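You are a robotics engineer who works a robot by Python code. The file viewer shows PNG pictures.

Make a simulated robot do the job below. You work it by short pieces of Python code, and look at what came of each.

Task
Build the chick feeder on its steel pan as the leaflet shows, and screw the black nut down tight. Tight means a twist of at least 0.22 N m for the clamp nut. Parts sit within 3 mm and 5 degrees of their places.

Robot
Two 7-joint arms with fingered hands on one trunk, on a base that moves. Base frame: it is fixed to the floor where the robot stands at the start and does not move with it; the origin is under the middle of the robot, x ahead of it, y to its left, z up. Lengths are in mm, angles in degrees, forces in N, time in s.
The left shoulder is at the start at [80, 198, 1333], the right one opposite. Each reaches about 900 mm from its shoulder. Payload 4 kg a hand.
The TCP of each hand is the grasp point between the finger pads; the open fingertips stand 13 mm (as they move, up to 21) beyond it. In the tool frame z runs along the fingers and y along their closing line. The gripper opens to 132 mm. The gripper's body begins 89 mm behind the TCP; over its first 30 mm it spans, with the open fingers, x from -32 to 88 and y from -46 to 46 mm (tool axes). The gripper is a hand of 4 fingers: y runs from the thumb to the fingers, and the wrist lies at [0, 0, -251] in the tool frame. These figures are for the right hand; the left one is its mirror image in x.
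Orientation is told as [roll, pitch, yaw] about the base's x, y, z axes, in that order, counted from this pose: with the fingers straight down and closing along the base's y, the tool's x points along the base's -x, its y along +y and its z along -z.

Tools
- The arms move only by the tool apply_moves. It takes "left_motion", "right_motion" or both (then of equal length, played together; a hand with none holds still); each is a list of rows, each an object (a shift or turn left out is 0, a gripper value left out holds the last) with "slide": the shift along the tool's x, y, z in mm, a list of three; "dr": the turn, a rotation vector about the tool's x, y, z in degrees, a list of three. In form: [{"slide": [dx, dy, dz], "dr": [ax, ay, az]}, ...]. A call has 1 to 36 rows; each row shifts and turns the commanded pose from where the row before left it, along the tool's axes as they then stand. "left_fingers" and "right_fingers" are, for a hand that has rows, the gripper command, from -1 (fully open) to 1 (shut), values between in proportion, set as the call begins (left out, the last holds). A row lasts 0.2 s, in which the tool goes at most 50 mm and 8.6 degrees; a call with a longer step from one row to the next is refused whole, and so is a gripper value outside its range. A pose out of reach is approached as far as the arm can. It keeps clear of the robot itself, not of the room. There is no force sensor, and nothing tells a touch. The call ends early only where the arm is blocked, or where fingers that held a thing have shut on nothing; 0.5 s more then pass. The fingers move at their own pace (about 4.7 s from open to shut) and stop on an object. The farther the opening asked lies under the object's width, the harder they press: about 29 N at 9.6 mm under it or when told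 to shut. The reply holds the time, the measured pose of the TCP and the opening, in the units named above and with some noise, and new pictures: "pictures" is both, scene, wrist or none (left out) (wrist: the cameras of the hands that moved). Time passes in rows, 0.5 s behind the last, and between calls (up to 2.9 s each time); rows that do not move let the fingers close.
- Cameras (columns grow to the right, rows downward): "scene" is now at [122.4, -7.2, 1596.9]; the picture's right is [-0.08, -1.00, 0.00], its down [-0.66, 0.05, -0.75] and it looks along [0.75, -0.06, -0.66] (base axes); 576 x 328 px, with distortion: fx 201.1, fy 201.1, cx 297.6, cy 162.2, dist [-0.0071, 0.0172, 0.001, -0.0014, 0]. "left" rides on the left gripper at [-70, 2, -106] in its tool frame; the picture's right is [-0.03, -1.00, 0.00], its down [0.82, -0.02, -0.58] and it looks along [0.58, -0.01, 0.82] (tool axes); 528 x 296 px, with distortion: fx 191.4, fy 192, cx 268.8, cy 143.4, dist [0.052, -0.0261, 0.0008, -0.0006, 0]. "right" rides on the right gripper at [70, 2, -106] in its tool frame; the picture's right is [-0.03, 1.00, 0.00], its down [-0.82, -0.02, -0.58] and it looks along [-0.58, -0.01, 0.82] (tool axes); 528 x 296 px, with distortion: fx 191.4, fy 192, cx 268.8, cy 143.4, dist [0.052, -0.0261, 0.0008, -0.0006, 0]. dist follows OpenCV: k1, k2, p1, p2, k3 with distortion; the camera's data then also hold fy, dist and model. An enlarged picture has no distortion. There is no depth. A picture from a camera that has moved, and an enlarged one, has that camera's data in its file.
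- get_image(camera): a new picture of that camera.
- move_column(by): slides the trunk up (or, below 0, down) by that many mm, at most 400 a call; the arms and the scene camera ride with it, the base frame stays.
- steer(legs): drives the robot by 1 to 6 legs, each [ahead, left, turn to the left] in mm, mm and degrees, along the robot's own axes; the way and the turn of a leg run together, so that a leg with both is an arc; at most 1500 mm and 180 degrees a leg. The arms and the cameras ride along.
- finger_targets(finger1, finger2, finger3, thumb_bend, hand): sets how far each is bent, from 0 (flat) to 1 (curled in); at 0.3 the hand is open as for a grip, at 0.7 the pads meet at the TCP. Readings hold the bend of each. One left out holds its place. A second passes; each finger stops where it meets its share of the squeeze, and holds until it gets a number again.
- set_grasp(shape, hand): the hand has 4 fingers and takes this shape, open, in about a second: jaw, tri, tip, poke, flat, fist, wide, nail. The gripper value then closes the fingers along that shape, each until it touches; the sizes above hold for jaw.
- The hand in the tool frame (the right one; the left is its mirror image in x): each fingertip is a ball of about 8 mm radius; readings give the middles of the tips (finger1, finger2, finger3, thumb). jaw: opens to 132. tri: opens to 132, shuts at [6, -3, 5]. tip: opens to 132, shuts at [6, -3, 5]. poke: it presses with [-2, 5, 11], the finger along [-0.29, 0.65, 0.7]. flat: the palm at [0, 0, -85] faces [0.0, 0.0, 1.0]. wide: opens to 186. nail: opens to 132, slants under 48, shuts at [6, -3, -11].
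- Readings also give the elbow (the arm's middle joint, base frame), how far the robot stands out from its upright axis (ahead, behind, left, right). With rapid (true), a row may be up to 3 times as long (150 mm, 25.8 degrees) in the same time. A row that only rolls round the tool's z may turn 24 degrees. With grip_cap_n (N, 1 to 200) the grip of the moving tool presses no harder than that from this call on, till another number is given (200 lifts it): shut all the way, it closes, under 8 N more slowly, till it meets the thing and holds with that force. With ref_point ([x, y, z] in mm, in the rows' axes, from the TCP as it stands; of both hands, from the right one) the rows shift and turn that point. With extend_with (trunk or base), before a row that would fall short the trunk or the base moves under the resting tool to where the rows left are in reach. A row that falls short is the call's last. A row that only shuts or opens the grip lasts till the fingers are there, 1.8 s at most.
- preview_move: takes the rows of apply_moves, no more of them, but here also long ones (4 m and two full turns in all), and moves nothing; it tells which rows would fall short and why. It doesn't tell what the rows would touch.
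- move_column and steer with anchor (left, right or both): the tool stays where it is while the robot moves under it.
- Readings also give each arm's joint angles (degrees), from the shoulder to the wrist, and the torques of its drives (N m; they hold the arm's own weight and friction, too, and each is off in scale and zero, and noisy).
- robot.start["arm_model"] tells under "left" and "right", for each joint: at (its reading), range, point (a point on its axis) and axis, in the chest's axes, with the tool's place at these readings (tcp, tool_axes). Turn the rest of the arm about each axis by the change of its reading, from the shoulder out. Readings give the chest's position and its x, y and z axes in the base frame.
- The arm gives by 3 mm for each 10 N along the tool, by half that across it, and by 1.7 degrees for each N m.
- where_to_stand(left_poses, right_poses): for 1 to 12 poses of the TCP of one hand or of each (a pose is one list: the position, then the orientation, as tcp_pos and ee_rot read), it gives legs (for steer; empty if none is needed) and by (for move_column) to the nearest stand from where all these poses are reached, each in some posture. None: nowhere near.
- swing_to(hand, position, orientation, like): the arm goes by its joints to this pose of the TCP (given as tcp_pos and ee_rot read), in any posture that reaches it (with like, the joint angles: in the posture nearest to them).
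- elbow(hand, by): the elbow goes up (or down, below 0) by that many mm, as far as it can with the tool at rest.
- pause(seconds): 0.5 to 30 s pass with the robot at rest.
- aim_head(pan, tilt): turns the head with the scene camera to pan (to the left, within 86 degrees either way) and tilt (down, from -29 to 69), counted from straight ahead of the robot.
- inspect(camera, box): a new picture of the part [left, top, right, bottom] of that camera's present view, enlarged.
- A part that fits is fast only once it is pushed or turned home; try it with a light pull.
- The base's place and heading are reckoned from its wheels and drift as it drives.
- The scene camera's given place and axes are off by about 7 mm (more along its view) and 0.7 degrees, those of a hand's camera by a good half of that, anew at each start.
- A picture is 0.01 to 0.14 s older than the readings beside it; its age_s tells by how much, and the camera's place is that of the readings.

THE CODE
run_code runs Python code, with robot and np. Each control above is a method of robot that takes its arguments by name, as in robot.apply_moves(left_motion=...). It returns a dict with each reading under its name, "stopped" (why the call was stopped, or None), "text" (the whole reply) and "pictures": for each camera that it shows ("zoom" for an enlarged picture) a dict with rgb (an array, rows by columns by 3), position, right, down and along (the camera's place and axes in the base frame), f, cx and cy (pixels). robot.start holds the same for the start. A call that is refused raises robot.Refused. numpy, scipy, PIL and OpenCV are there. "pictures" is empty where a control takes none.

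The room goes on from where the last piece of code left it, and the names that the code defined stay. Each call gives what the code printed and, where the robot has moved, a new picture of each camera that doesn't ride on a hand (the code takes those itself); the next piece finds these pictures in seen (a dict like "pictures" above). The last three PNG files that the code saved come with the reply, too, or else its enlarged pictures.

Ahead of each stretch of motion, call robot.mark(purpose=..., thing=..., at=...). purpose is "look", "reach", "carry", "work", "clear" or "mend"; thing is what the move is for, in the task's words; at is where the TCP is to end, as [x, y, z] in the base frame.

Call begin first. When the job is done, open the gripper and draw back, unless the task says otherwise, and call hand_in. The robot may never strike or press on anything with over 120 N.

Request:
begin()

```text
The code runs in /workdir/runs/start0.
time: 0.0
left_tcp_pos: [426.9, 168.6, 986.2]
left_ee_rot: [0.0, 0.0, 0.0]
left_finger_gap: 132.0
left_shape: jaw
left_bend: [0.3, 0.3, 0.3, 0.3]
left_fingertips: [[-18.7, 74.6, 4.7], [17.9, 73.3, 4.6], [18.1, -73.6, 4.9], [-17.5, -74.7, 5.3]]
left_joint angles: [-4.7, -38.5, 95.2, 58.9, 113.5, 155.5, -151.9]
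left_joint torques: [-0.16, 7.16, 12.0, 6.49, -0.11, -0.04, 0.09]
left_elbow: [136.1, 194.9, 1137.1]
right_tcp_pos: [412.4, -203.6, 987.4]
right_ee_rot: [0.1, 0.1, -0.1]
right_finger_gap: 132.0
right_shape: jaw
right_bend: [0.3, 0.3, 0.3, 0.3]
right_fingertips: [[18.5, 74.4, 4.2], [-17.6, 74.0, 5.1], [-18.5, -74.3, 4.6], [17.2, -74.3, 5.0]]
right_joint angles: [1.1, -40.6, 91.4, 67.3, 105.8, 163.9, 14.7]
right_joint torques: [0.05, 8.84, 8.85, 5.07, 0.01, 0.0, 0.02]
right_elbow: [121.2, -195.2, 1127.0]
trunk travel left (down, up): [-742.0, 98.0]
robot x, y, heading: [1.0, 0.3, -0.0]
stands out: [521.0, 275.0, 275.0, 287.0]
chest position: [1.8, -1.6, 1332.3]
chest axes: [[1.0, 0.0, -0.0013], [0.0, 1.0, 0.0001], [0.0013, -0.0001, 1.0]]
head pan, tilt: [-4.5, 41.0]
at 0 s; pictures: scene
```

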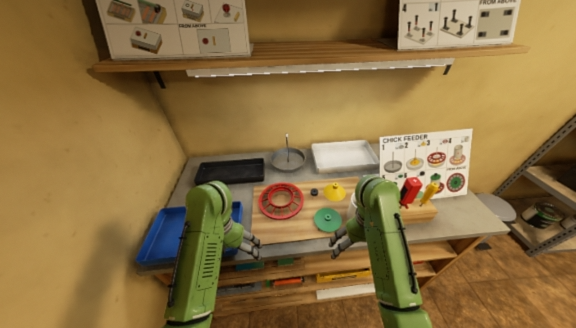

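```python
from PIL import Image
import json
def save(p,name):
    Image.fromarray(np.asarray(p['rgb']).astype(np.uint8)).save(name)
r=robot.inspect(camera='scene',box=[375,122,480,202]); z1=r['pictures']['zoom']; save(z1,'leaf.png')
print({k:v for k,v in z1.items() if k!='rgb'}, z1['rgb'].shape)
r=robot.inspect(camera='scene',box=[245,125,405,245]); z2=r['pictures']['zoom']; save(z2,'parts.png')
print({k:v for k,v in z2.items() if k!='rgb'})
print(robot.start.keys()); print(robot.start['arm_model'])
```

```text
{'position': array([ 122.4,   -7.2, 1596.9]), 'right': array([-0.0784, -0.9969,  0.    ]), 'down': array([-0.6551,  0.0515, -0.7538]), 'along': array([ 0.7515, -0.0591, -0.6571]), 'f': 818.4, 'cx': -240.5, 'cy': 164.3, 'age_s': 0.018} (326, 576, 3)
{'position': array([ 122.4,   -7.2, 1596.9]), 'right': array([-0.0784, -0.9969,  0.    ]), 'down': array([-0.6551,  0.0515, -0.7538]), 'along': array([ 0.7515, -0.0591, -0.6571]), 'f': 546.2, 'cx': 212.9, 'cy': 101.3, 'age_s': 0.018}
dict_keys(['stopped', 'text', 'time', 'left_tcp_pos', 'left_ee_rot', 'left_finger_gap', 'left_shape', 'left_bend', 'left_fingertips', 'left_joint angles', 'left_joint torques', 'left_elbow', 'right_tcp_pos', 'right_ee_rot', 'right_finger_gap', 'right_shape', 'right_bend', 'right_fingertips', 'right_joint angles', 'right_joint torques', 'right_elbow', 'trunk travel left (down, up)', 'robot x, y, heading', 'stands out', 'chest position', 'chest axes', 'head pan, tilt', 'pictures', 'arm_model'])
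{'left': {'at': [-4.66, -38.45, 95.16, 58.95, 113.45, 155.53, -151.88], 'range': [[-107.0, 107.0], [-66.0, 124.0], [-26.0, 95.0], [2.0, 147.0], [-164.0, 164.0], [-164.0, 164.0], [-172.0, 172.0]], 'point': [[78.1, 197.6, 100.3], [78.2, 197.6, 0.2], [-25.7, 206.1, -131.4], [134.0, 193.1, -193.3], [237.3, 184.7, -183.3], [423.5, 169.5, -93.3], [423.7, 169.4, -163.3]], 'axis': [[-0.0013, 0.0001, 1.0], [-0.0813, -0.9967, 0.0], [-0.0813, -0.9967, 0.0], [-0.0813, -0.9967, 0.0], [-0.8978, 0.0732, -0.4342], [-0.7648, 0.4081, 0.4985], [-0.0021, 0.0004, 1.0]], 'slides': [False, False, False, False, False, False, False], 'tcp': [424.1, 169.4, -344.6], 'tool_axes': [[-1.0, -0.0002, -0.002], [-0.0002, 1.0, -0.0004], [0.0021, -0.0004, -1.0]]}, 'right': {'at': [1.1, -40.57, 91.39, 67.25, 105.82, 163.87, 14.72], 'range': [[-107.0, 107.0], [-66.0, 124.0], [-26.0, 95.0], [2.0, 147.0], [-164.0, 164.0], [-164.0, 164.0], [-172.0, 172.0]], 'point': [[78.1, -197.4, 100.3], [78.2, -197.4, 0.3], [-30.8, -195.4, -127.5], [122.2, -198.3, -205.4], [225.3, -200.3, -191.1], [408.2, -203.8, -93.3], [408.3, -203.8, -163.3]], 'axis': [[0.0013, -0.0001, -1.0], [-0.0191, -0.9998, 0.0], [-0.0191, -0.9998, 0.0], [-0.0191, -0.9998, 0.0], [0.8816, -0.0169, 0.4717], [0.8384, 0.22, -0.4987], [0.0018, -0.0001, -1.0]], 'slides': [False, False, False, False, False, False, False], 'tcp': [408.6, -203.8, -344.6], 'tool_axes': [[-1.0, 0.0001, -0.0018], [0.0001, 1.0, -0.0001], [0.0018, -0.0001, -1.0]]}}
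at 0 s; pictures: leaf.png, parts.png
```

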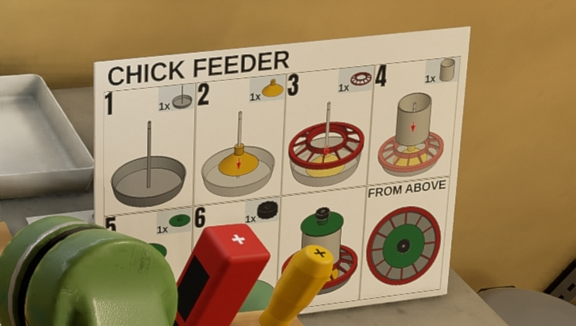

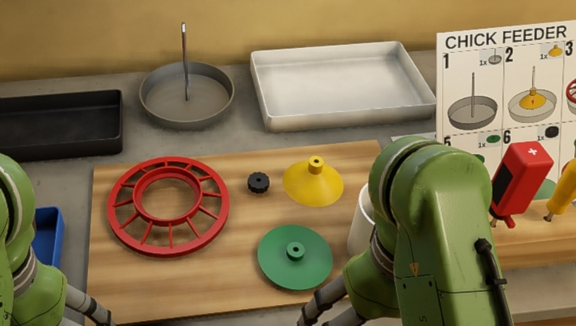

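```python
def zoom(box,name,cam='scene',up=2):
    r=robot.inspect(camera=cam,box=box); z=r['pictures']['zoom']
    im=Image.fromarray(np.asarray(z['rgb']).astype(np.uint8))
    if up!=1: im=im.resize((im.width*up,im.height*up),Image.LANCZOS)
    im.save(name)
    return z
za=zoom([380,135,432,172],'a.png')
zb=zoom([422,130,474,172],'b.png')
zc=zoom([380,162,474,205],'c.png')
```

```text
at 0 s; pictures: a.png, b.png, c.png
```

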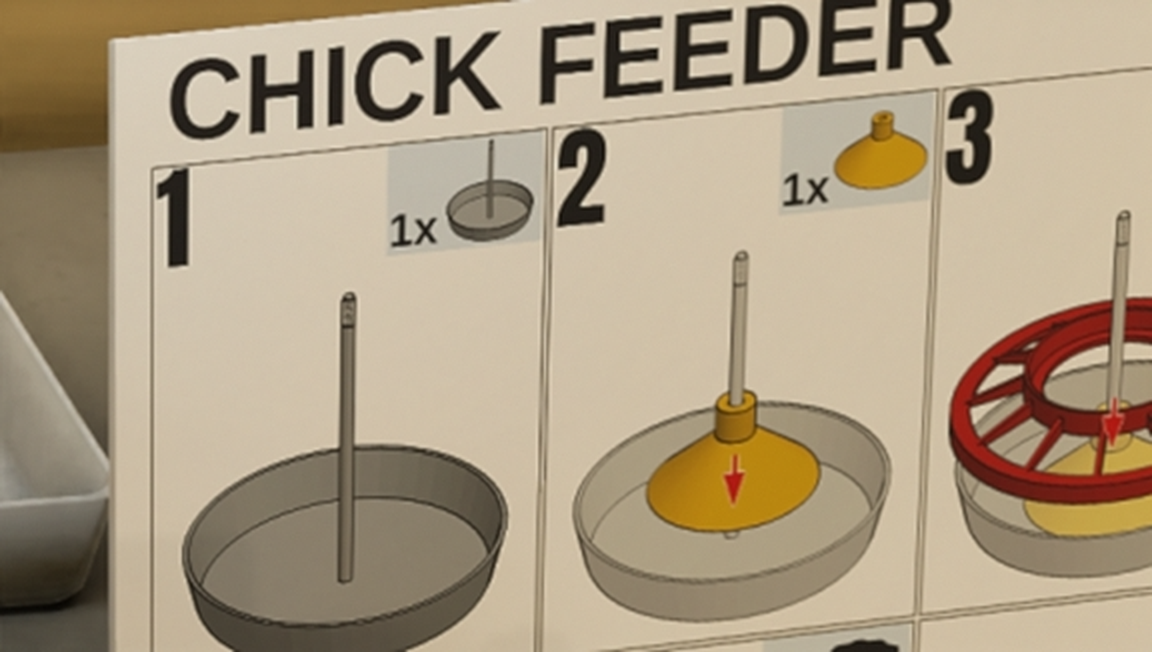

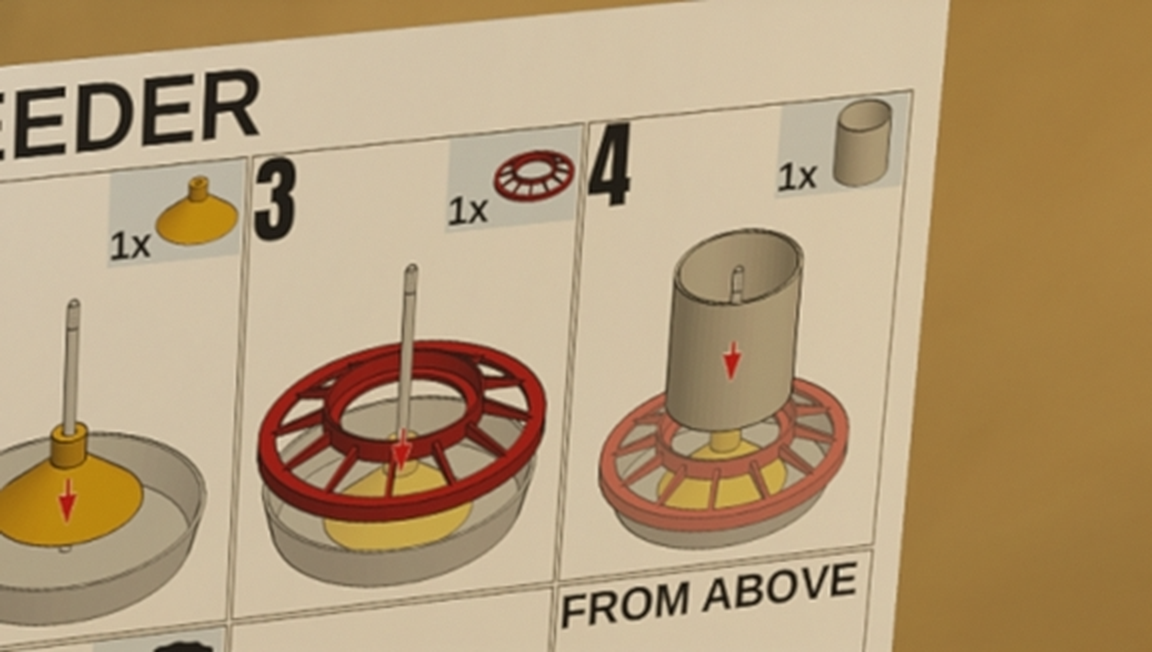

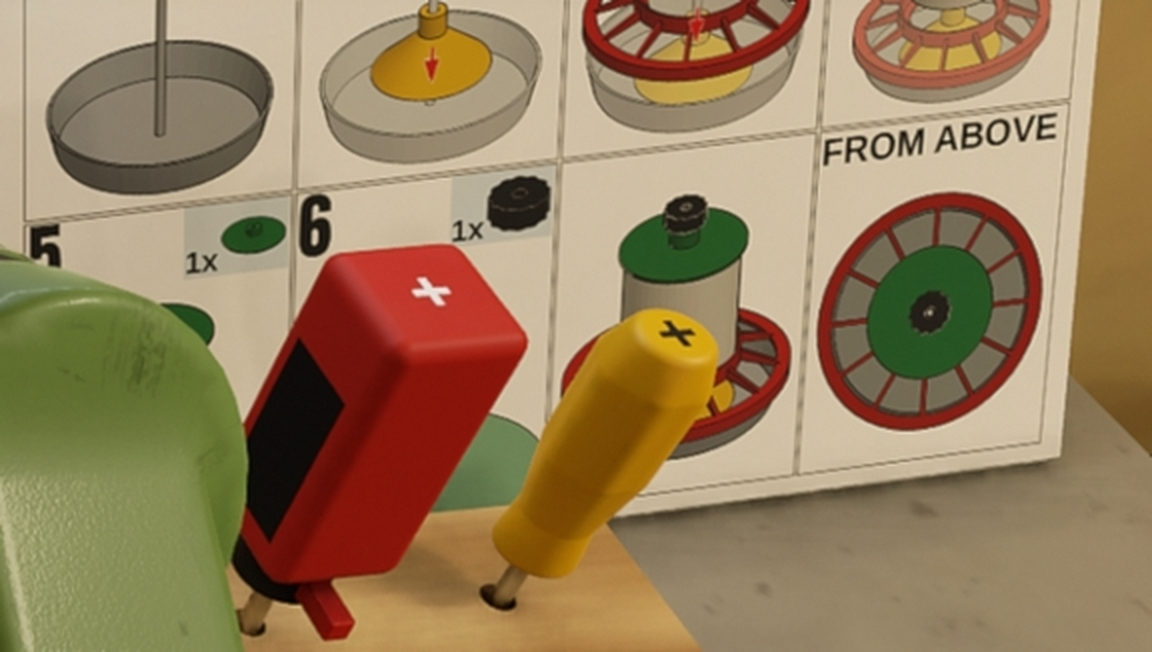

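```python
def pic(cam,name,up=2):
    r=robot.get_image(camera=cam); z=r['pictures'][cam]
    im=Image.fromarray(np.asarray(z['rgb']).astype(np.uint8))
    if up!=1: im=im.resize((im.width*up,im.height*up),Image.LANCZOS)
    im.save(name)
    return z
pl0=pic('left','l.png'); pr0=pic('right','r.png'); ps0=pic('scene','s.png')
for p in (pl0,pr0,ps0): print({k:v for k,v in p.items() if k!='rgb'})
```

```text
{'position': array([ 497.6,  171.9, 1093.3]), 'right': array([ 0.0235, -0.9998, -0.0013]), 'down': array([-0.8161, -0.0199,  0.5776]), 'along': array([-0.5775, -0.0125, -0.8163]), 'f': 191.4, 'cx': 268.8, 'cy': 143.4, 'fy': 192.0, 'dist': array([ 0.052 , -0.0261,  0.0008, -0.0006,  0.    ]), 'model': 'radial', 'age_s': 0.037}
{'position': array([ 342.3, -202.8, 1093.8]), 'right': array([ 0.0254,  0.9997, -0.0011]), 'down': array([ 0.8165, -0.0202,  0.577 ]), 'along': array([ 0.5768, -0.0155, -0.8167]), 'f': 191.4, 'cx': 268.8, 'cy': 143.4, 'fy': 192.0, 'dist': array([ 0.052 , -0.0261,  0.0008, -0.0006,  0.    ]), 'model': 'radial', 'age_s': 0.034}
{'position': array([ 122.4,   -7.2, 1596.9]), 'right': array([-0.0784, -0.9969,  0.    ]), 'down': array([-0.6551,  0.0515, -0.7538]), 'along': array([ 0.7515, -0.0591, -0.6571]), 'f': 201.1, 'cx': 297.6, 'cy': 162.2, 'fy': 201.1, 'dist': array([-0.0071,  0.0172,  0.001 , -0.0014,  0.    ]), 'model': 'radial', 'age_s': 0.018}
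at 0 s; pictures: l.png, r.png, s.png
```

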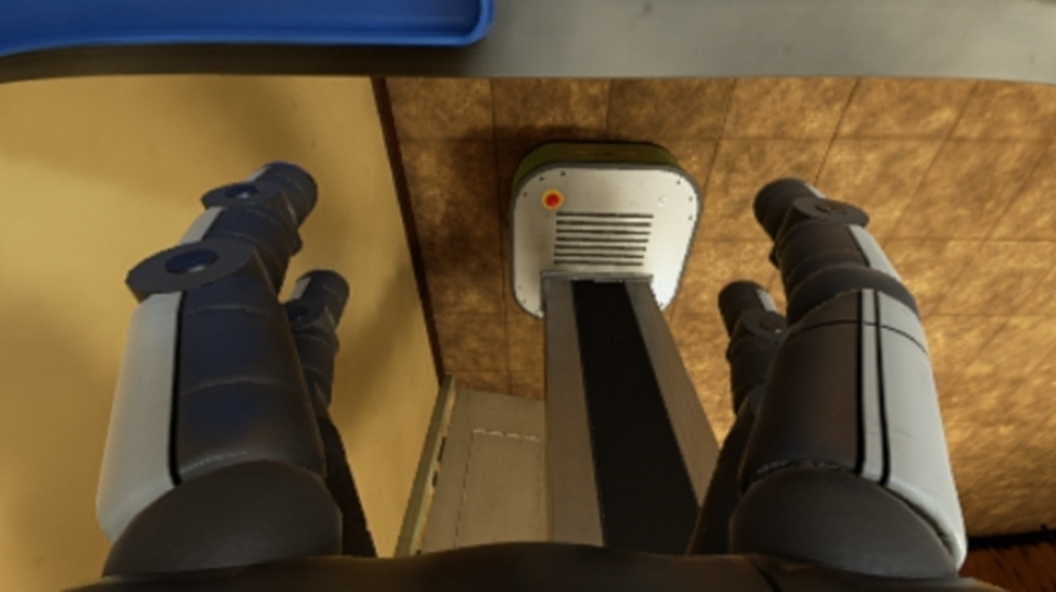

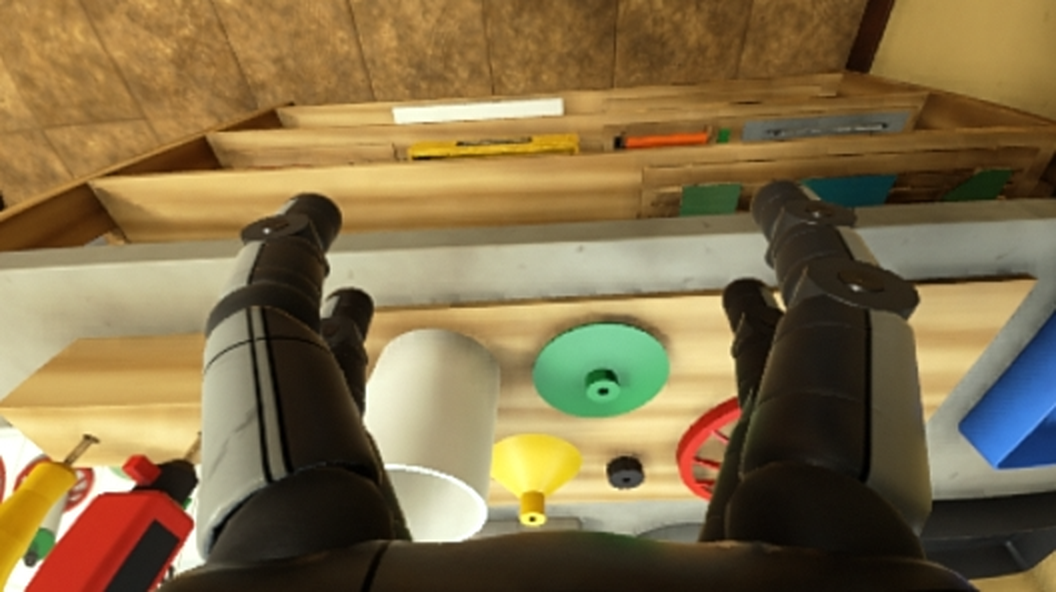

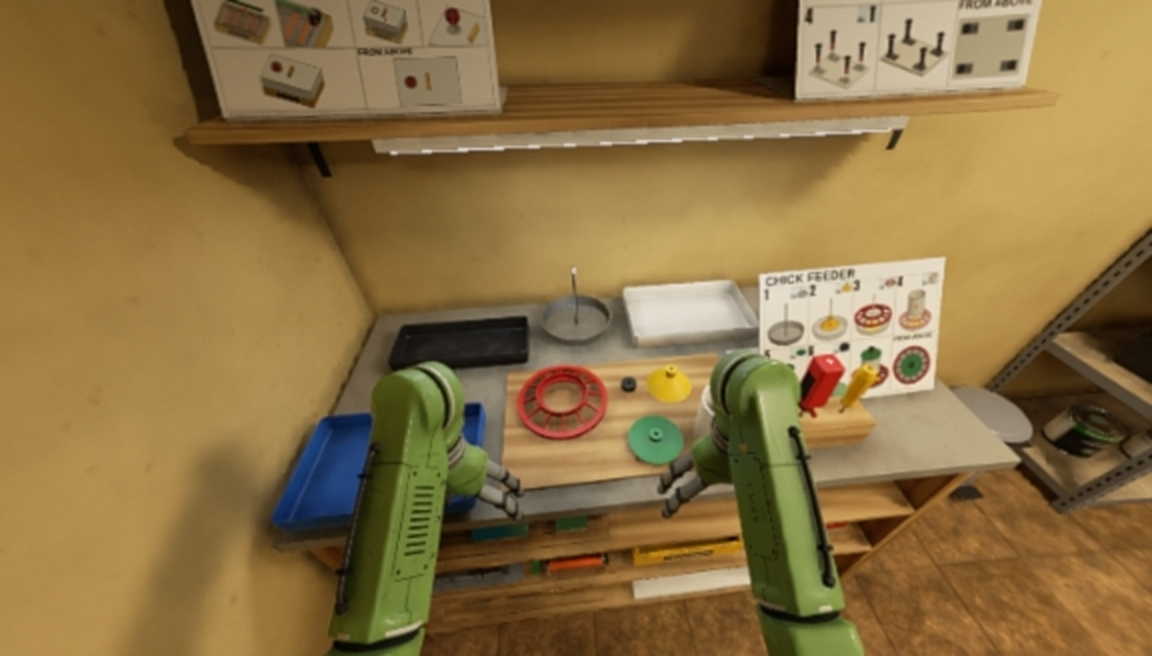

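```python
def ray(p,u,v,up=1):
    u=(u+0.5)/up-0.5; v=(v+0.5)/up-0.5
    if 'dist' in p:
        import cv2
        K=np.array([[p['f'],0,p['cx']],[0,p.get('fy',p['f']),p['cy']],[0,0,1.]])
        x,y=cv2.undistortPoints(np.array([[[u,v]]],float),K,np.array(p['dist'],float)).ravel()
    else:
        x=(u-p['cx'])/p['f']; y=(v-p['cy'])/p.get('fy',p['f'])
    d=x*np.array(p['right'])+y*np.array(p['down'])+np.array(p['along'])
    return np.array(p['position'],float), d/np.linalg.norm(d)
def onz(p,u,v,z,up=1):
    o,d=ray(p,u,v,up); return o+d*(z-o[2])/d[2]
def tri(rays):
    A=np.zeros((3,3));b=np.zeros(3)
    for o,d in rays:
        M=np.eye(3)-np.outer(d,d);A+=M;b+=M@o
    X=np.linalg.solve(A,b)
    return X,[np.linalg.norm(np.cross(X-o,d)) for o,d in rays]
def proj(p,X,up=1):
    X=np.atleast_2d(X)-np.array(p['position'])
    M=np.array([p['right'],p['down'],p['along']]).T
    c=np.linalg.solve(M,X.T).T
    x=c[:,0]/c[:,2];y=c[:,1]/c[:,2]
    if 'dist' in p:
        k1,k2,p1,p2,k3=p['dist'];r2=x*x+y*y;f=1+k1*r2+k2*r2*r2+k3*r2**3
        x,y=x*f+2*p1*x*y+p2*(r2+2*x*x), y*f+p1*(r2+2*y*y)+2*p2*x*y
    uv=np.c_[x*p['f']+p['cx'],y*p.get('fy',p['f'])+p['cy']]
    return (uv+0.5)*up-0.5
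np.set_printoptions(precision=2,suppress=True)
S1=zoom([300,176,372,236],'a.png')
R1=zoom([230,150,360,275],'b.png',cam='right')
S2=zoom([262,128,316,176],'c.png')
for p in (S1,R1,S2): print({k:v for k,v in p.items() if k!='rgb'},p['rgb'].shape)
```

```text
{'position': array([ 122.4,   -7.2, 1596.9]), 'right': array([-0.08, -1.  ,  0.  ]), 'down': array([-0.66,  0.05, -0.75]), 'along': array([ 0.75, -0.06, -0.66]), 'f': 1093.8, 'cx': 78.7, 'cy': -75.2, 'age_s': 0.018} (326, 576, 3)
{'position': array([ 342.3, -202.8, 1093.8]), 'right': array([ 0.03,  1.  , -0.  ]), 'down': array([ 0.82, -0.02,  0.58]), 'along': array([ 0.58, -0.02, -0.82]), 'f': 464.3, 'cx': 201.3, 'cy': -15.8, 'age_s': 0.034} (296, 528, 3)
{'position': array([ 122.4,   -7.2, 1596.9]), 'right': array([-0.08, -1.  ,  0.  ]), 'down': array([-0.66,  0.05, -0.75]), 'along': array([ 0.75, -0.06, -0.66]), 'f': 1365.4, 'cx': 346.2, 'cy': 232.5, 'age_s': 0.018} (326, 576, 3)
at 0 s; pictures: a.png, b.png, c.png
```

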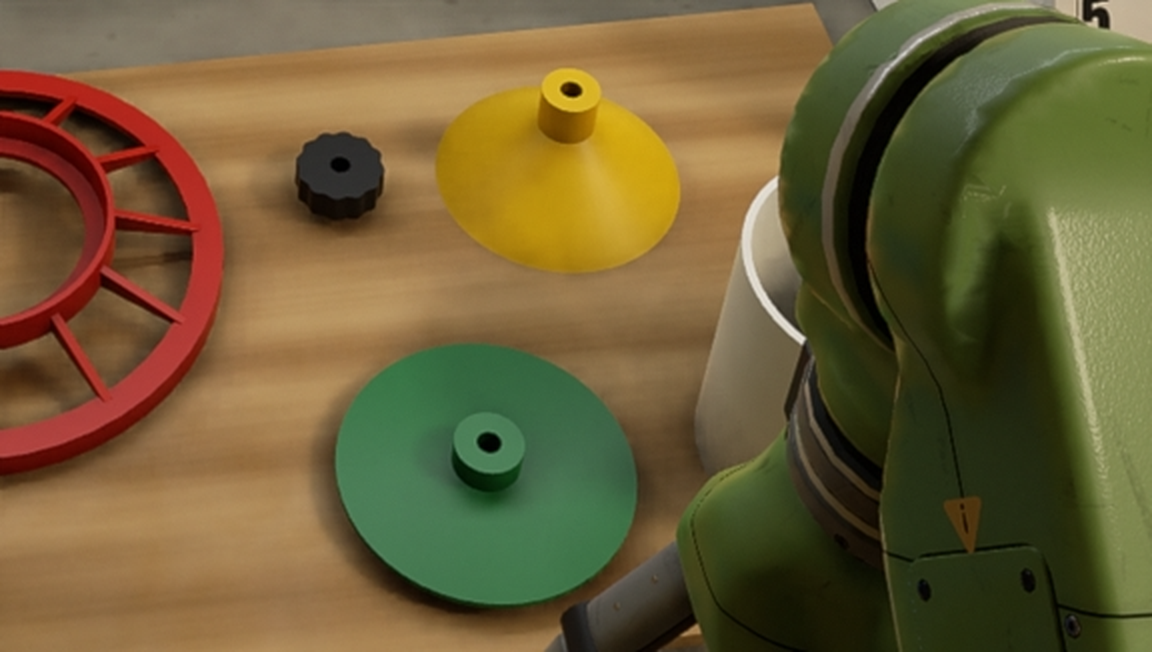

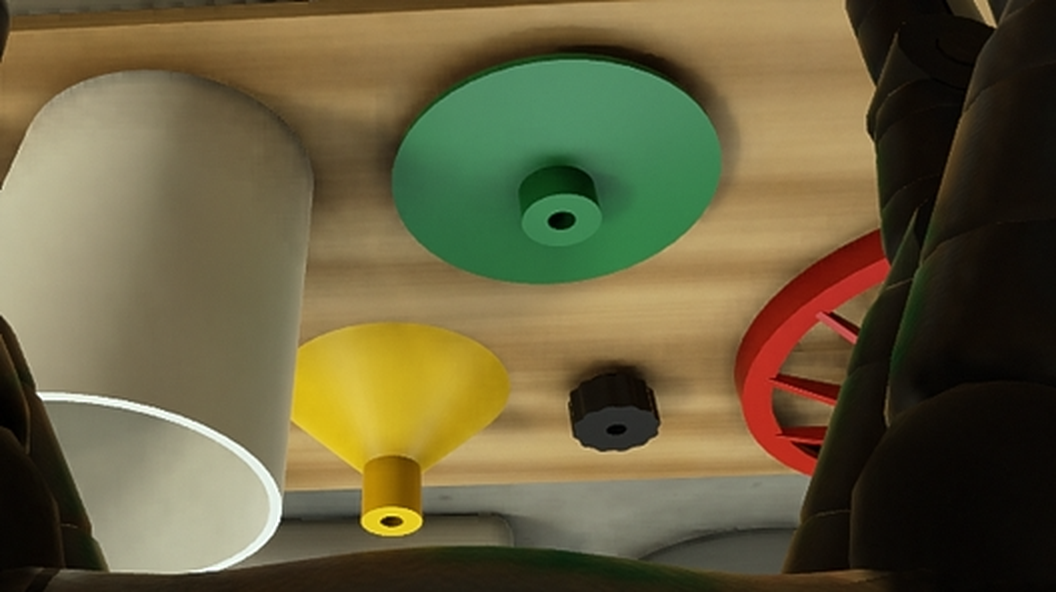

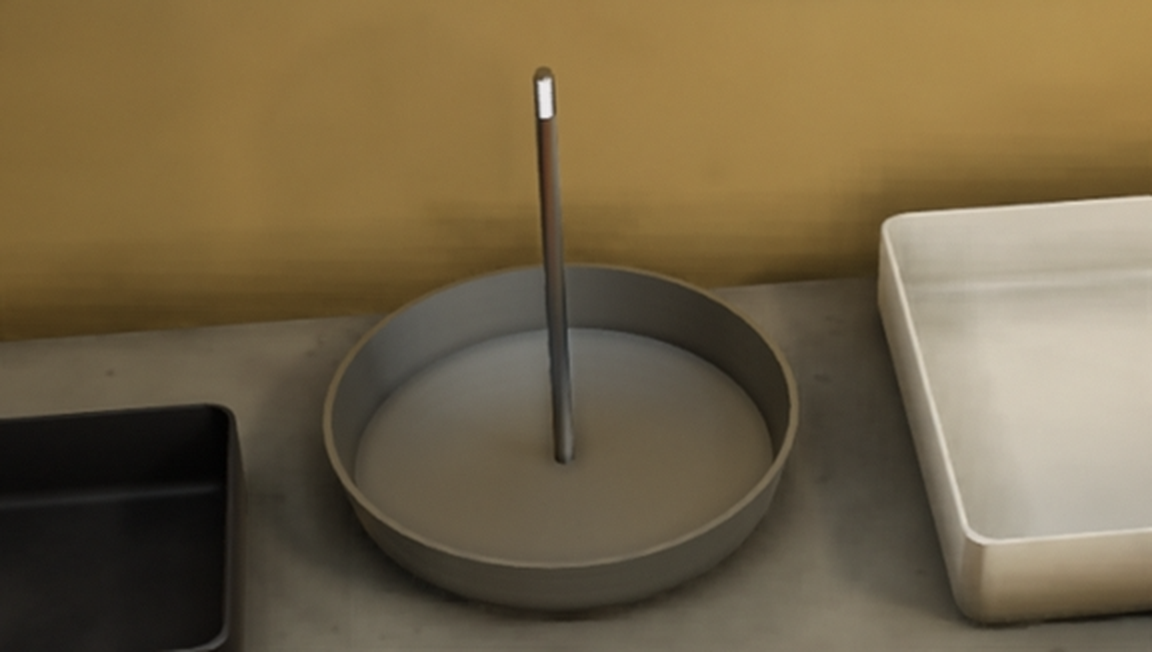

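```python
P={}
for n,a,b in [('lid',(489,442),(561,220)),('cone',(570.5,89.5),(391.5,521)),('nut',(340,164),(616,429))]:
    X,e=tri([ray(S1,*a,2),ray(R1,*b,2)]); P[n]=X; print(n,X,e)
def wid(p,a,b,z): 
    A=onz(p,*a,z,2);B=onz(p,*b,z,2); return np.linalg.norm(A-B),(A+B)/2
print('lid knob',wid(S1,(453,443),(525,443),P['lid'][2]),wid(R1,(521,220),(602,220),P['lid'][2]))
print('lid hole',wid(S1,(476,442),(502,442),P['lid'][2]))
print('cone knob',wid(S1,(541,90),(600,90),P['cone'][2]),wid(R1,(361,521),(423,521),P['cone'][2]))
print('cone hole',wid(S1,(559,90),(582,90),P['cone'][2]))
print('nut',wid(S1,(296,166),(384,166),P['nut'][2]),wid(R1,(571,429),(661,429),P['nut'][2]))
from scipy.optimize import least_squares
def circ(p,pts,z,up=2):
    Q=np.array([onz(p,u,v,z,up) for u,v in pts])[:,:2]
    A=np.c_[2*Q,np.ones(len(Q))];s=np.linalg.lstsq(A,(Q**2).sum(1),rcond=None)[0]
    r=np.sqrt(s[2]+s[0]**2+s[1]**2); return s[:2],r,np.std(np.linalg.norm(Q-s[:2],axis=1)-r)
for z in (780,790,800,810,820,830,840):
    print(z,'cone',circ(S1,[(436,165),(465,228),(572,272),(650,245),(680,190)],z),circ(R1,[(305,346),(390,322),(470,340),(510,385)],z))
    print(z,'lid',circ(S1,[(336,460),(470,344),(636,480),(500,603),(375,558)],z),circ(R1,[(392,180),(560,58),(722,160),(545,284)],z))
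```

```text
lid [ 570.24 -162.21  908.14] [np.float64(2.2998470318207658), np.float64(2.2998470318208217)]
cone [ 722.58 -221.25  926.56] [np.float64(4.688887748902449), np.float64(4.6888877489024345)]
nut [ 717.32 -128.14  894.36] [np.float64(3.2048610639101676), np.float64(3.2048610639103097)]
lid knob (np.float64(26.315718146249527), array([ 571.83, -163.94,  908.14])) (np.float64(24.4985977908607), array([ 567.58, -160.78,  908.14]))
lid hole (np.float64(9.506701101758004), array([ 572.25, -164.02,  908.14]))
cone knob (np.float64(24.438576681029748), array([ 724.88, -226.01,  926.56])) (np.float64(23.57682284380657), array([ 717.27, -216.73,  926.56]))
cone hole (np.float64(9.526902773960794), array([ 724.88, -226.01,  926.56]))
nut (np.float64(36.89533537614902), array([ 718.93, -130.7 ,  894.36])) (np.float64(36.38103448344622), array([ 713.03, -126.31,  894.36]))
780 cone (array([ 802.52, -255.01]), np.float64(58.464549312393416), np.float64(0.5434614835174244)) (array([ 879.35, -222.35]), np.float64(70.34402692444769), np.float64(0.5779374855913031))
780 lid (array([ 643.29, -188.52]), np.float64(64.27088494197206), np.float64(0.9422832521270322)) (array([ 694.83, -136.85]), np.float64(80.77937919910197), np.float64(0.08104593671328915))
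790 cone (array([ 794.19, -251.98]), np.float64(57.748861354094394), np.float64(0.5368087538869677)) (array([ 862.24, -221.73]), np.float64(68.10234346606241), np.float64(0.5595201023665376))
790 lid (array([ 636.92, -186.3 ]), np.float64(63.484119304293365), np.float64(0.9307483855321075)) (array([ 683.59, -138.96]), np.float64(78.20514786706758), np.float64(0.07846321087787889))
800 cone (array([ 785.87, -248.95]), np.float64(57.03317339582013), np.float64(0.5301560242563919)) (array([ 845.12, -221.1 ]), np.float64(65.86066000766803), np.float64(0.5411027191418564))
800 lid (array([ 630.54, -184.08]), np.float64(62.69735366661709), np.float64(0.9192135189371299)) (array([ 672.36, -141.06]), np.float64(75.63091653503692), np.float64(0.07588048504256285))
810 cone (array([ 777.54, -245.91]), np.float64(56.31748543752513), np.float64(0.5235032946259371)) (array([ 828.01, -220.48]), np.float64(63.61897654927135), np.float64(0.5226853359171313))
810 lid (array([ 624.16, -181.86]), np.float64(61.91058802894284), np.float64(0.9076786523421683)) (array([ 661.12, -143.16]), np.float64(73.05668520300954), np.float64(0.0732977592072335))
820 cone (array([ 769.22, -242.88]), np.float64(55.60179747924234), np.float64(0.5168505649954144)) (array([ 810.89, -219.86]), np.float64(61.377293090871184), np.float64(0.5042679526924975))
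820 lid (array([ 617.79, -179.64]), np.float64(61.12382239126635), np.float64(0.8961437857472325)) (array([ 649.89, -145.26]), np.float64(70.48245387097874), np.float64(0.0707150333718614))
830 cone (array([ 760.89, -239.85]), np.float64(54.8861095209582), np.float64(0.5101978353648647)) (array([ 793.78, -219.23]), np.float64(59.135609632479735), np.float64(0.4858505694677587))
830 lid (array([ 611.41, -177.42]), np.float64(60.33705675359031), np.float64(0.8846089191522617)) (array([ 638.65, -147.36]), np.float64(67.90822253894385), np.float64(0.06813230753651653))
840 cone (array([ 752.57, -236.81]), np.float64(54.17042156267353), np.float64(0.5035451057343673)) (array([ 776.66, -218.61]), np.float64(56.89392617408251), np.float64(0.4674331862430075))
840 lid (array([ 605.04, -175.2 ]), np.float64(59.55029111591553), np.float64(0.8730740525572678)) (array([ 627.42, -149.46]), np.float64(65.33399120691483), np.float64(0.06554958170117112))
at 0 s; pictures: none, as the robot has not moved
```

```python
for z in (860,870,880,890):
    print(z,'cone',circ(S1,[(436,165),(465,228),(572,272),(650,245),(680,190)],z),circ(R1,[(305,346),(390,322),(470,340),(510,385)],z))
    print(z,'lid',circ(S1,[(336,460),(470,344),(636,480),(500,603),(375,558)],z),circ(R1,[(392,180),(560,58),(722,160),(545,284)],z))
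for z in (840,850,860,870):
    B=onz(S2,564,458,z,2); 
    o,d=ray(S2,543,68,2); t=(B[0]-o[0])/d[0]
    print(z,B,o+t*d)
    for dz in (25,30,35):print('   rim',dz,circ(S2,[(324,420),(560,262),(798,410),(560,568),(400,530),(730,515)],z+dz))
S3=zoom([250,176,312,226],'a.png')
S4=zoom([225,215,345,270],'b.png')
L1=zoom([150,0,400,100],'c.png',cam='left')
```

```text
860 cone (array([ 735.92, -230.75]), np.float64(52.73904564610187), np.float64(0.4902396464733592)) (array([ 742.44, -217.37]), np.float64(52.41055925727883), np.float64(0.4305984197936693))
860 lid (array([ 592.28, -170.76]), np.float64(57.97675984056251), np.float64(0.8500043193672705)) (array([ 604.95, -153.67]), np.float64(60.18552854285003), np.float64(0.06038413003047881))
870 cone (array([ 727.59, -227.71]), np.float64(52.02335768780726), np.float64(0.4835869168427906)) (array([ 725.32, -216.74]), np.float64(50.16887579889701), np.float64(0.4121810365689376))
870 lid (array([ 585.91, -168.54]), np.float64(57.18999420288873), np.float64(0.838469452772292)) (array([ 593.72, -155.77]), np.float64(57.61129721082178), np.float64(0.05780140419515419))
880 cone (array([ 719.26, -224.68]), np.float64(51.307669729528754), np.float64(0.476934187212301)) (array([ 708.21, -216.12]), np.float64(47.927192340494045), np.float64(0.39376365334423763))
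880 lid (array([ 579.53, -166.32]), np.float64(56.40322856520853), np.float64(0.8269345861772518)) (array([ 582.48, -157.87]), np.float64(55.03706587878839), np.float64(0.055218678359773676))
890 cone (array([ 710.94, -221.64]), np.float64(50.59198177124465), np.float64(0.4702814575817461)) (array([ 691.09, -215.5 ]), np.float64(45.68550888211324), np.float64(0.37534627011944205))
890 lid (array([ 573.15, -164.1 ]), np.float64(55.61646292753535), np.float64(0.8153997195822255)) (array([ 571.25, -159.97]), np.float64(52.46283454675951), np.float64(0.05263595252446171))
840 [997.13 -21.28 840.  ] [ 997.13  -19.4  1034.37]
   rim 25 (array([1002.55,  -21.03]), np.float64(99.07224156454626), np.float64(0.5091714419737181))
   rim 30 (array([996.53, -20.94]), np.float64(98.39542614191372), np.float64(0.5056930197714828))
   rim 35 (array([990.52, -20.85]), np.float64(97.71861071927563), np.float64(0.5022145975692001))
850 [985.57 -21.09 850.  ] [ 985.57  -19.24 1041.8 ]
   rim 25 (array([990.52, -20.85]), np.float64(97.71861071927563), np.float64(0.5022145975692001))
   rim 30 (array([984.51, -20.75]), np.float64(97.04179529665392), np.float64(0.4987361753668969))
   rim 35 (array([978.5 , -20.66]), np.float64(96.36497987402105), np.float64(0.4952577531646477))
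860 [974.02 -20.91 860.  ] [ 974.02  -19.08 1049.23]
   rim 25 (array([978.5 , -20.66]), np.float64(96.36497987402105), np.float64(0.4952577531646477))
   rim 30 (array([972.48, -20.56]), np.float64(95.68816445139359), np.float64(0.4917793309623635))
   rim 35 (array([966.47, -20.47]), np.float64(95.01134902875565), np.float64(0.48830090876016435))
870 [962.46 -20.72 870.  ] [ 962.46  -18.92 1056.66]
   rim 25 (array([966.47, -20.47]), np.float64(95.01134902875565), np.float64(0.48830090876016435))
   rim 30 (array([960.46, -20.37]), np.float64(94.33453360613358), np.float64(0.48482248655784826))
   rim 35 (array([954.44, -20.28]), np.float64(93.65771818350318), np.float64(0.4813440643556125))
at 0 s; pictures: a.png, b.png, c.png
```

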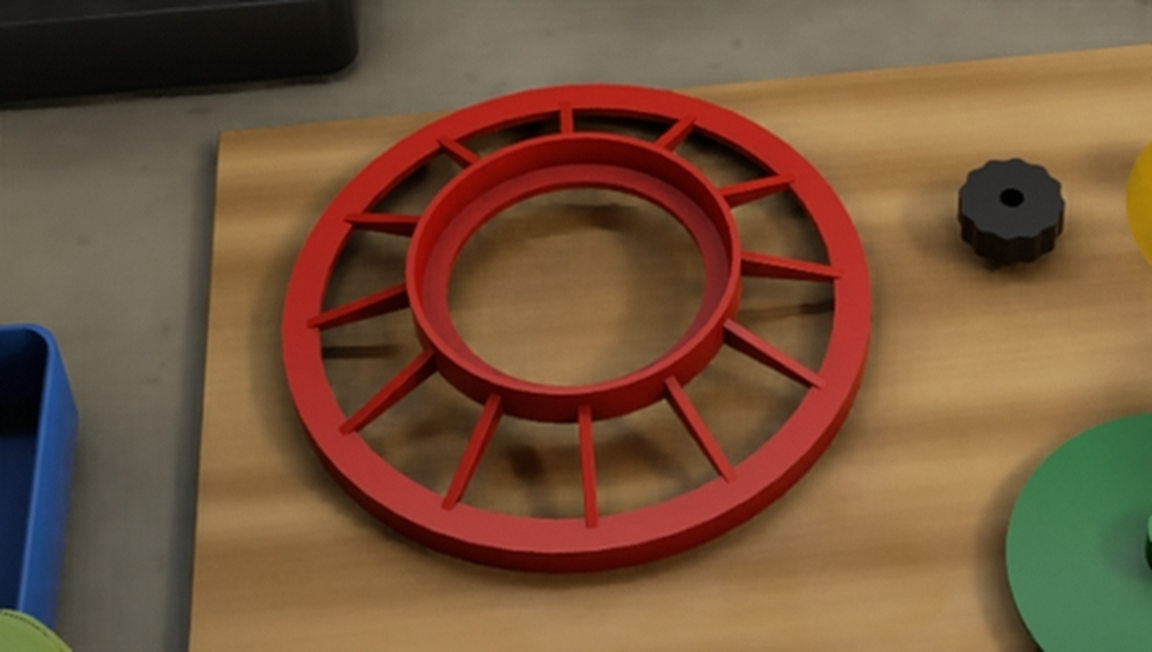

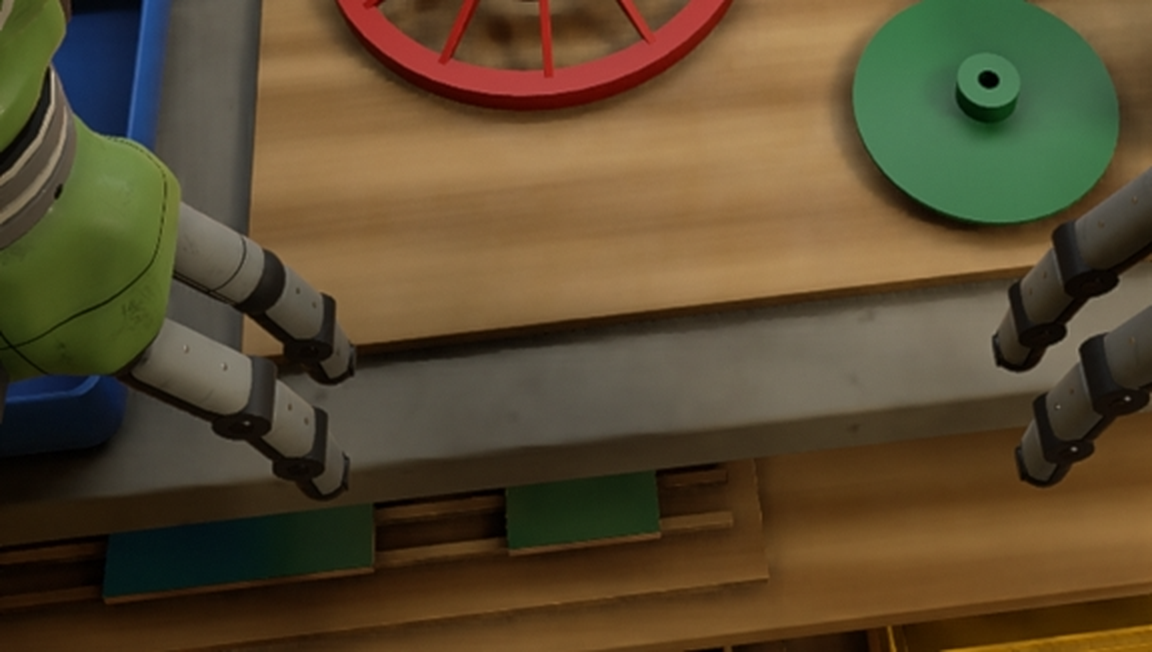

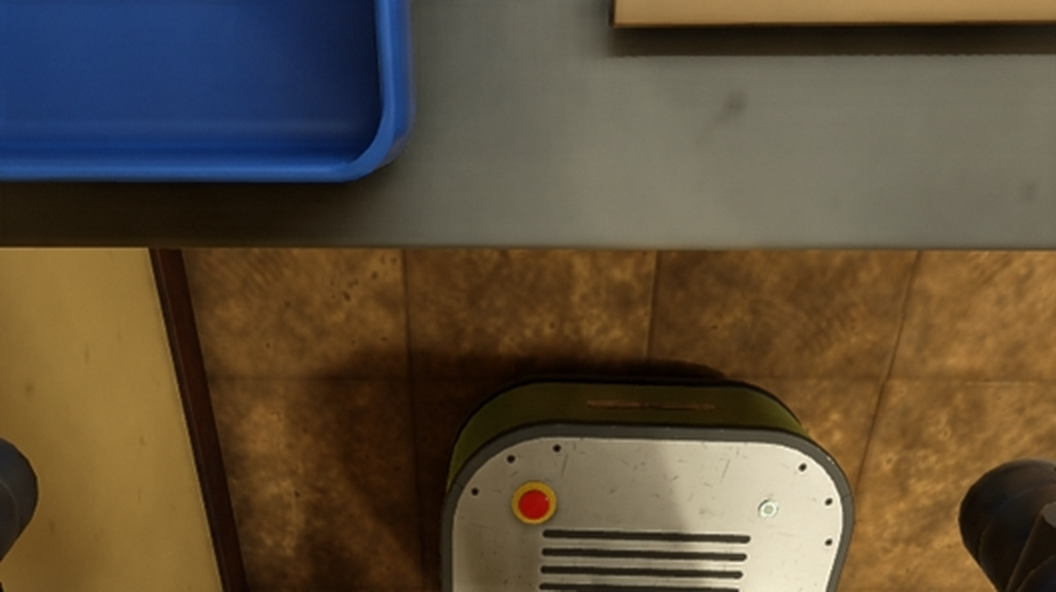

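```python
print('board corner',tri([ray(S4,243,356,2),ray(L1,614,27,2)]))
for z in (850,860):
    print('edge L',onz(L1,100,247,z,2),onz(L1,1000,249,z,2),'S',onz(S4,650,436,z,2),onz(S4,950,402,z,2))
    print('wall',onz(S2,100,335,z,2),onz(S2,800,284,z,2))
for z in (875,880,885,890):print('ring outer top',z,circ(S3,[(283,320),(580,84),(871,290),(575,551),(370,482),(800,455),(380,155),(780,140)],z))
for z in (890,895,900,905,910):print('ring collar top',z,circ(S3,[(406,270),(580,131),(741,262),(575,394),(455,355),(700,345)],z))
print(proj(S4,[[408.9,95,981.3],[444.4,93.9,980.9],[393.9,-129.2,983.2],[430,-129.6,982.3]],2))
for dx in (0,):
    print(robot.where_to_stand(right_poses=[[975,-20,1120,0,0,0],[975,-20,900,0,0,0],[720,-220,915,0,0,0]])['text'][:600])
Sh=zoom([130,20,400,150],'a.png')
```

```text
board corner (array([513.71, 146.09, 837.05]), [np.float64(0.7935926609570723), np.float64(0.7935926609570906)])
edge L [465.2  277.03 850.  ] [470.32  40.85 850.  ] S [461.96 -15.95 850.  ] [ 466.04 -133.97  850.  ]
wall [1084.26  179.06  850.  ] [1096.9  -132.24  850.  ]
edge L [466.53 272.71 860.  ] [471.44  46.24 860.  ] S [457.41 -15.83 860.  ] [ 461.44 -132.27  860.  ]
wall [1071.39  176.57  860.  ] [1083.85 -130.57  860.  ]
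ring outer top 875 (array([703.43,  21.1 ]), np.float64(100.5611820973368), np.float64(0.8831017445634558))
ring outer top 880 (array([699.4,  20.9]), np.float64(99.86467855046419), np.float64(0.876985234350958))
ring outer top 885 (array([695.38,  20.71]), np.float64(99.16817500359284), np.float64(0.8708687241384332))
ring outer top 890 (array([691.36,  20.51]), np.float64(98.47167145672059), np.float64(0.8647522139259138))
ring collar top 890 (array([709.19,  21.48]), np.float64(57.454867105930944), np.float64(0.6188264021484379))
ring collar top 895 (array([705.04,  21.27]), np.float64(57.04848100388991), np.float64(0.6144493587045218))
ring collar top 900 (array([700.89,  21.07]), np.float64(56.64209490186184), np.float64(0.6100723152606184))
ring collar top 905 (array([696.74,  20.87]), np.float64(56.235708799822156), np.float64(0.6056952718167566))
ring collar top 910 (array([692.59,  20.67]), np.float64(55.82932269777987), np.float64(0.6013182283729105))
[[ 305.22  442.18]
 [ 316.63  335.54]
 [1011.46  431.22]
 [ 990.54  324.34]]
legs: None
by: None
at 0 s; pictures: scene, a.png
```

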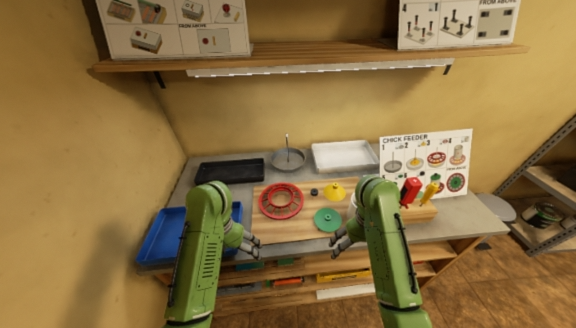

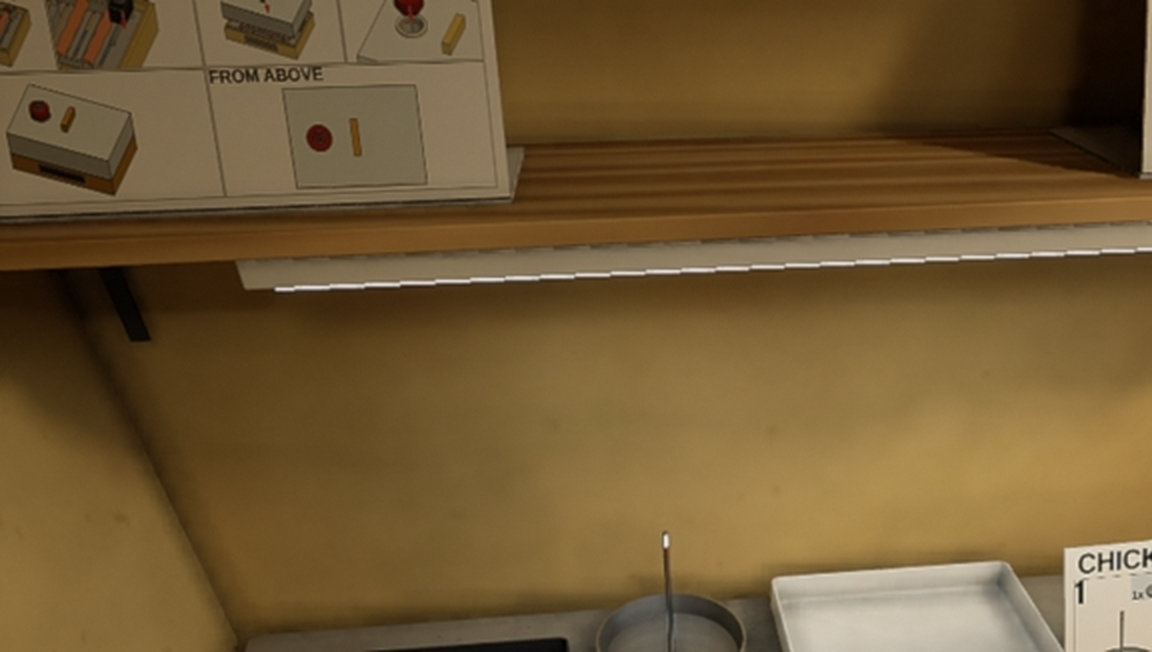

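```python
def onx(p,u,v,x,up=2):
    o,d=ray(p,u,v,up); return o+d*(x-o[0])/d[0]
b=onx(Sh,800,138,1085);print('shelf back',b)
f=onz(Sh,800,207,b[2],2);print('front',f,onx(Sh,800,238,f[0]),'lamp',onx(Sh,800,268,f[0]+20))
from scipy.spatial.transform import Rotation as Rot
AM=robot.start['arm_model']
def fk(hand,q,full=False):
    m=AM[hand];T=np.eye(4);pts=[]
    for i in range(7):
        a=np.array(m['axis'][i]);a=a/np.linalg.norm(a);p=np.array(m['point'][i])
        pts.append(T[:3,:3]@p+T[:3,3])
        R=Rot.from_rotvec(a*np.radians(q[i]-m['at'][i])).as_matrix()
        Ti=np.eye(4);Ti[:3,:3]=R;Ti[:3,3]=p-R@p;T=T@Ti
    pos=T[:3,:3]@np.array(m['tcp'])+T[:3,3];R=T[:3,:3]@np.array(m['tool_axes']).T
    return (pos,R,pts) if full else (pos,R)
def Rtool(r=0,p=0,y=0): return Rot.from_euler('xyz',[r,p,y],degrees=True).as_matrix()@np.diag([-1.,1,-1])
def ik(hand,pos,R,q0,chest):
    rg=np.array(AM[hand]['range']);q0=np.clip(q0,rg[:,0]+.01,rg[:,1]-.01)
    def f(q):
        p,Rr=fk(hand,q);return np.r_[p+chest-pos,5*np.degrees(Rot.from_matrix(Rr@R.T).as_rotvec()),0.01*(q-q0)]
    s=least_squares(f,q0,bounds=(rg[:,0],rg[:,1]));return s.x,np.linalg.norm(s.fun[:6])
qR=np.array(robot.start['right_joint angles']);qL=np.array(robot.start['left_joint angles'])
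for z in (890,1000,1100,1180):
    for x in (400,450,500,550,600,650,700):
        q,e=ik('right',np.array([x,-20,z]),Rtool(),qR,np.array([0,0,1332]))
        print(x,z,q.round(0),round(e,1))
for x in (700,800,850,900,930,975):
    print(x,robot.where_to_stand(right_poses=[[x,-20,1050,0,0,0]])['text'].replace('\n',' '))
```

```text
shelf back [1085.   -168.91 1426.06]
front [ 829.22 -129.   1426.06] [ 829.22 -130.47 1404.2 ] lamp [ 849.22 -135.48 1376.03]
400 890 [-29. -21.  59.  74. 123. 145.  61.] 0.0
450 890 [-26. -11.  56.  64. 126. 141.  61.] 0.0
500 890 [-23.   0.  51.  55. 129. 136.  62.] 0.0
550 890 [-21.  13.  43.  46. 133. 130.  64.] 0.0
600 890 [-19.  28.  32.  37. 138. 121.  67.] 0.0
650 890 [-17.  50.  13.  27. 145. 109.  72.] 0.0
700 890 [-16.  73. -12.  19. 153.  92.  78.] 21.0
400 1000 [-29. -30.  92.  56. 106. 164.  45.] 0.0
450 1000 [-26. -15.  83.  50. 106. 164.  41.] 0.0
500 1000 [-23.   0.  69.  48. 106. 164.  39.] 0.0
550 1000 [-21.  16.  53.  48. 110. 160.  40.] 0.0
600 1000 [-19.  30.  41.  41. 120. 147.  49.] 0.0
650 1000 [-17.  47.  26.  32. 131. 133.  58.] 0.0
700 1000 [-16.  83. -12.  19. 145. 108.  71.] 3.6
400 1100 [-29. -29.  95.  61. 106. 164.  45.] 66.5
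450 1100 [-26.  -7.  95.  33. 106. 164.  41.] 43.9
500 1100 [-23.   7.  95.  16. 106. 164.  39.] 6.9
550 1100 [-21.  20.  80.  18. 106. 164.  36.] 0.0
600 1100 [-19.  36.  56.  26. 106. 164.  34.] 0.0
650 1100 [-17.  54.  30.  31. 114. 155.  41.] 0.0
700 1100 [-16.  89.  -9.  19. 137. 124.  63.] 0.2
400 1180 [-29. -25.  95.  64. 106. 164.  45.] 121.0
450 1180 [-26.  22.  95.   2. 106. 164.  41.] 78.7
500 1180 [-23.  23.  95.   2. 106. 164.  39.] 38.0
550 1180 [-21.  31.  87.   2. 106. 164.  36.] 14.8
600 1180 [-19.  48.  65.   5. 106. 164.  34.] 0.0
650 1180 [-17.  64.  34.  20. 106. 164.  33.] 0.0
700 1180 [-16.  99. -12.  19. 131. 132.  57.] 5.5
700 legs: [[150.0, 0.0, 0.0]] by: 0.0
800 legs: [[150.0, 0.0, 0.0], [0.0, 0.0, 30.0]] by: 0.0
850 legs: [[150.0, 75.0, 0.0], [0.0, 0.0, 30.0]] by: 0.0
900 legs: [[150.0, 0.0, 0.0], [0.0, 0.0, 60.0]] by: 0.0
930 legs: [[150.0, 0.0, 0.0], [0.0, 0.0, 60.0]] by: 0.0
975 legs: None by: None
at 0 s; pictures: scene
```

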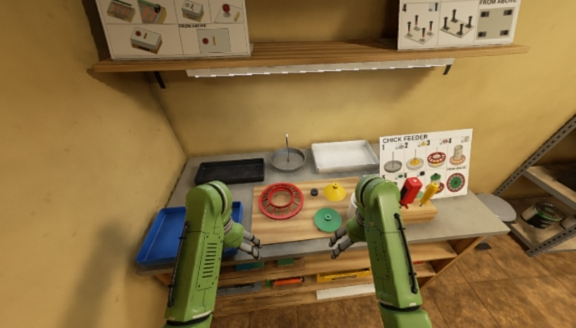

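```python
Z=zoom([90,80,270,200],'a.png',cam='right')
Z=zoom([320,70,500,200],'b.png',cam='right')
Z=zoom([322,215,372,262],'c.png')
```

```text
at 0 s; pictures: a.png, b.png, c.png
```

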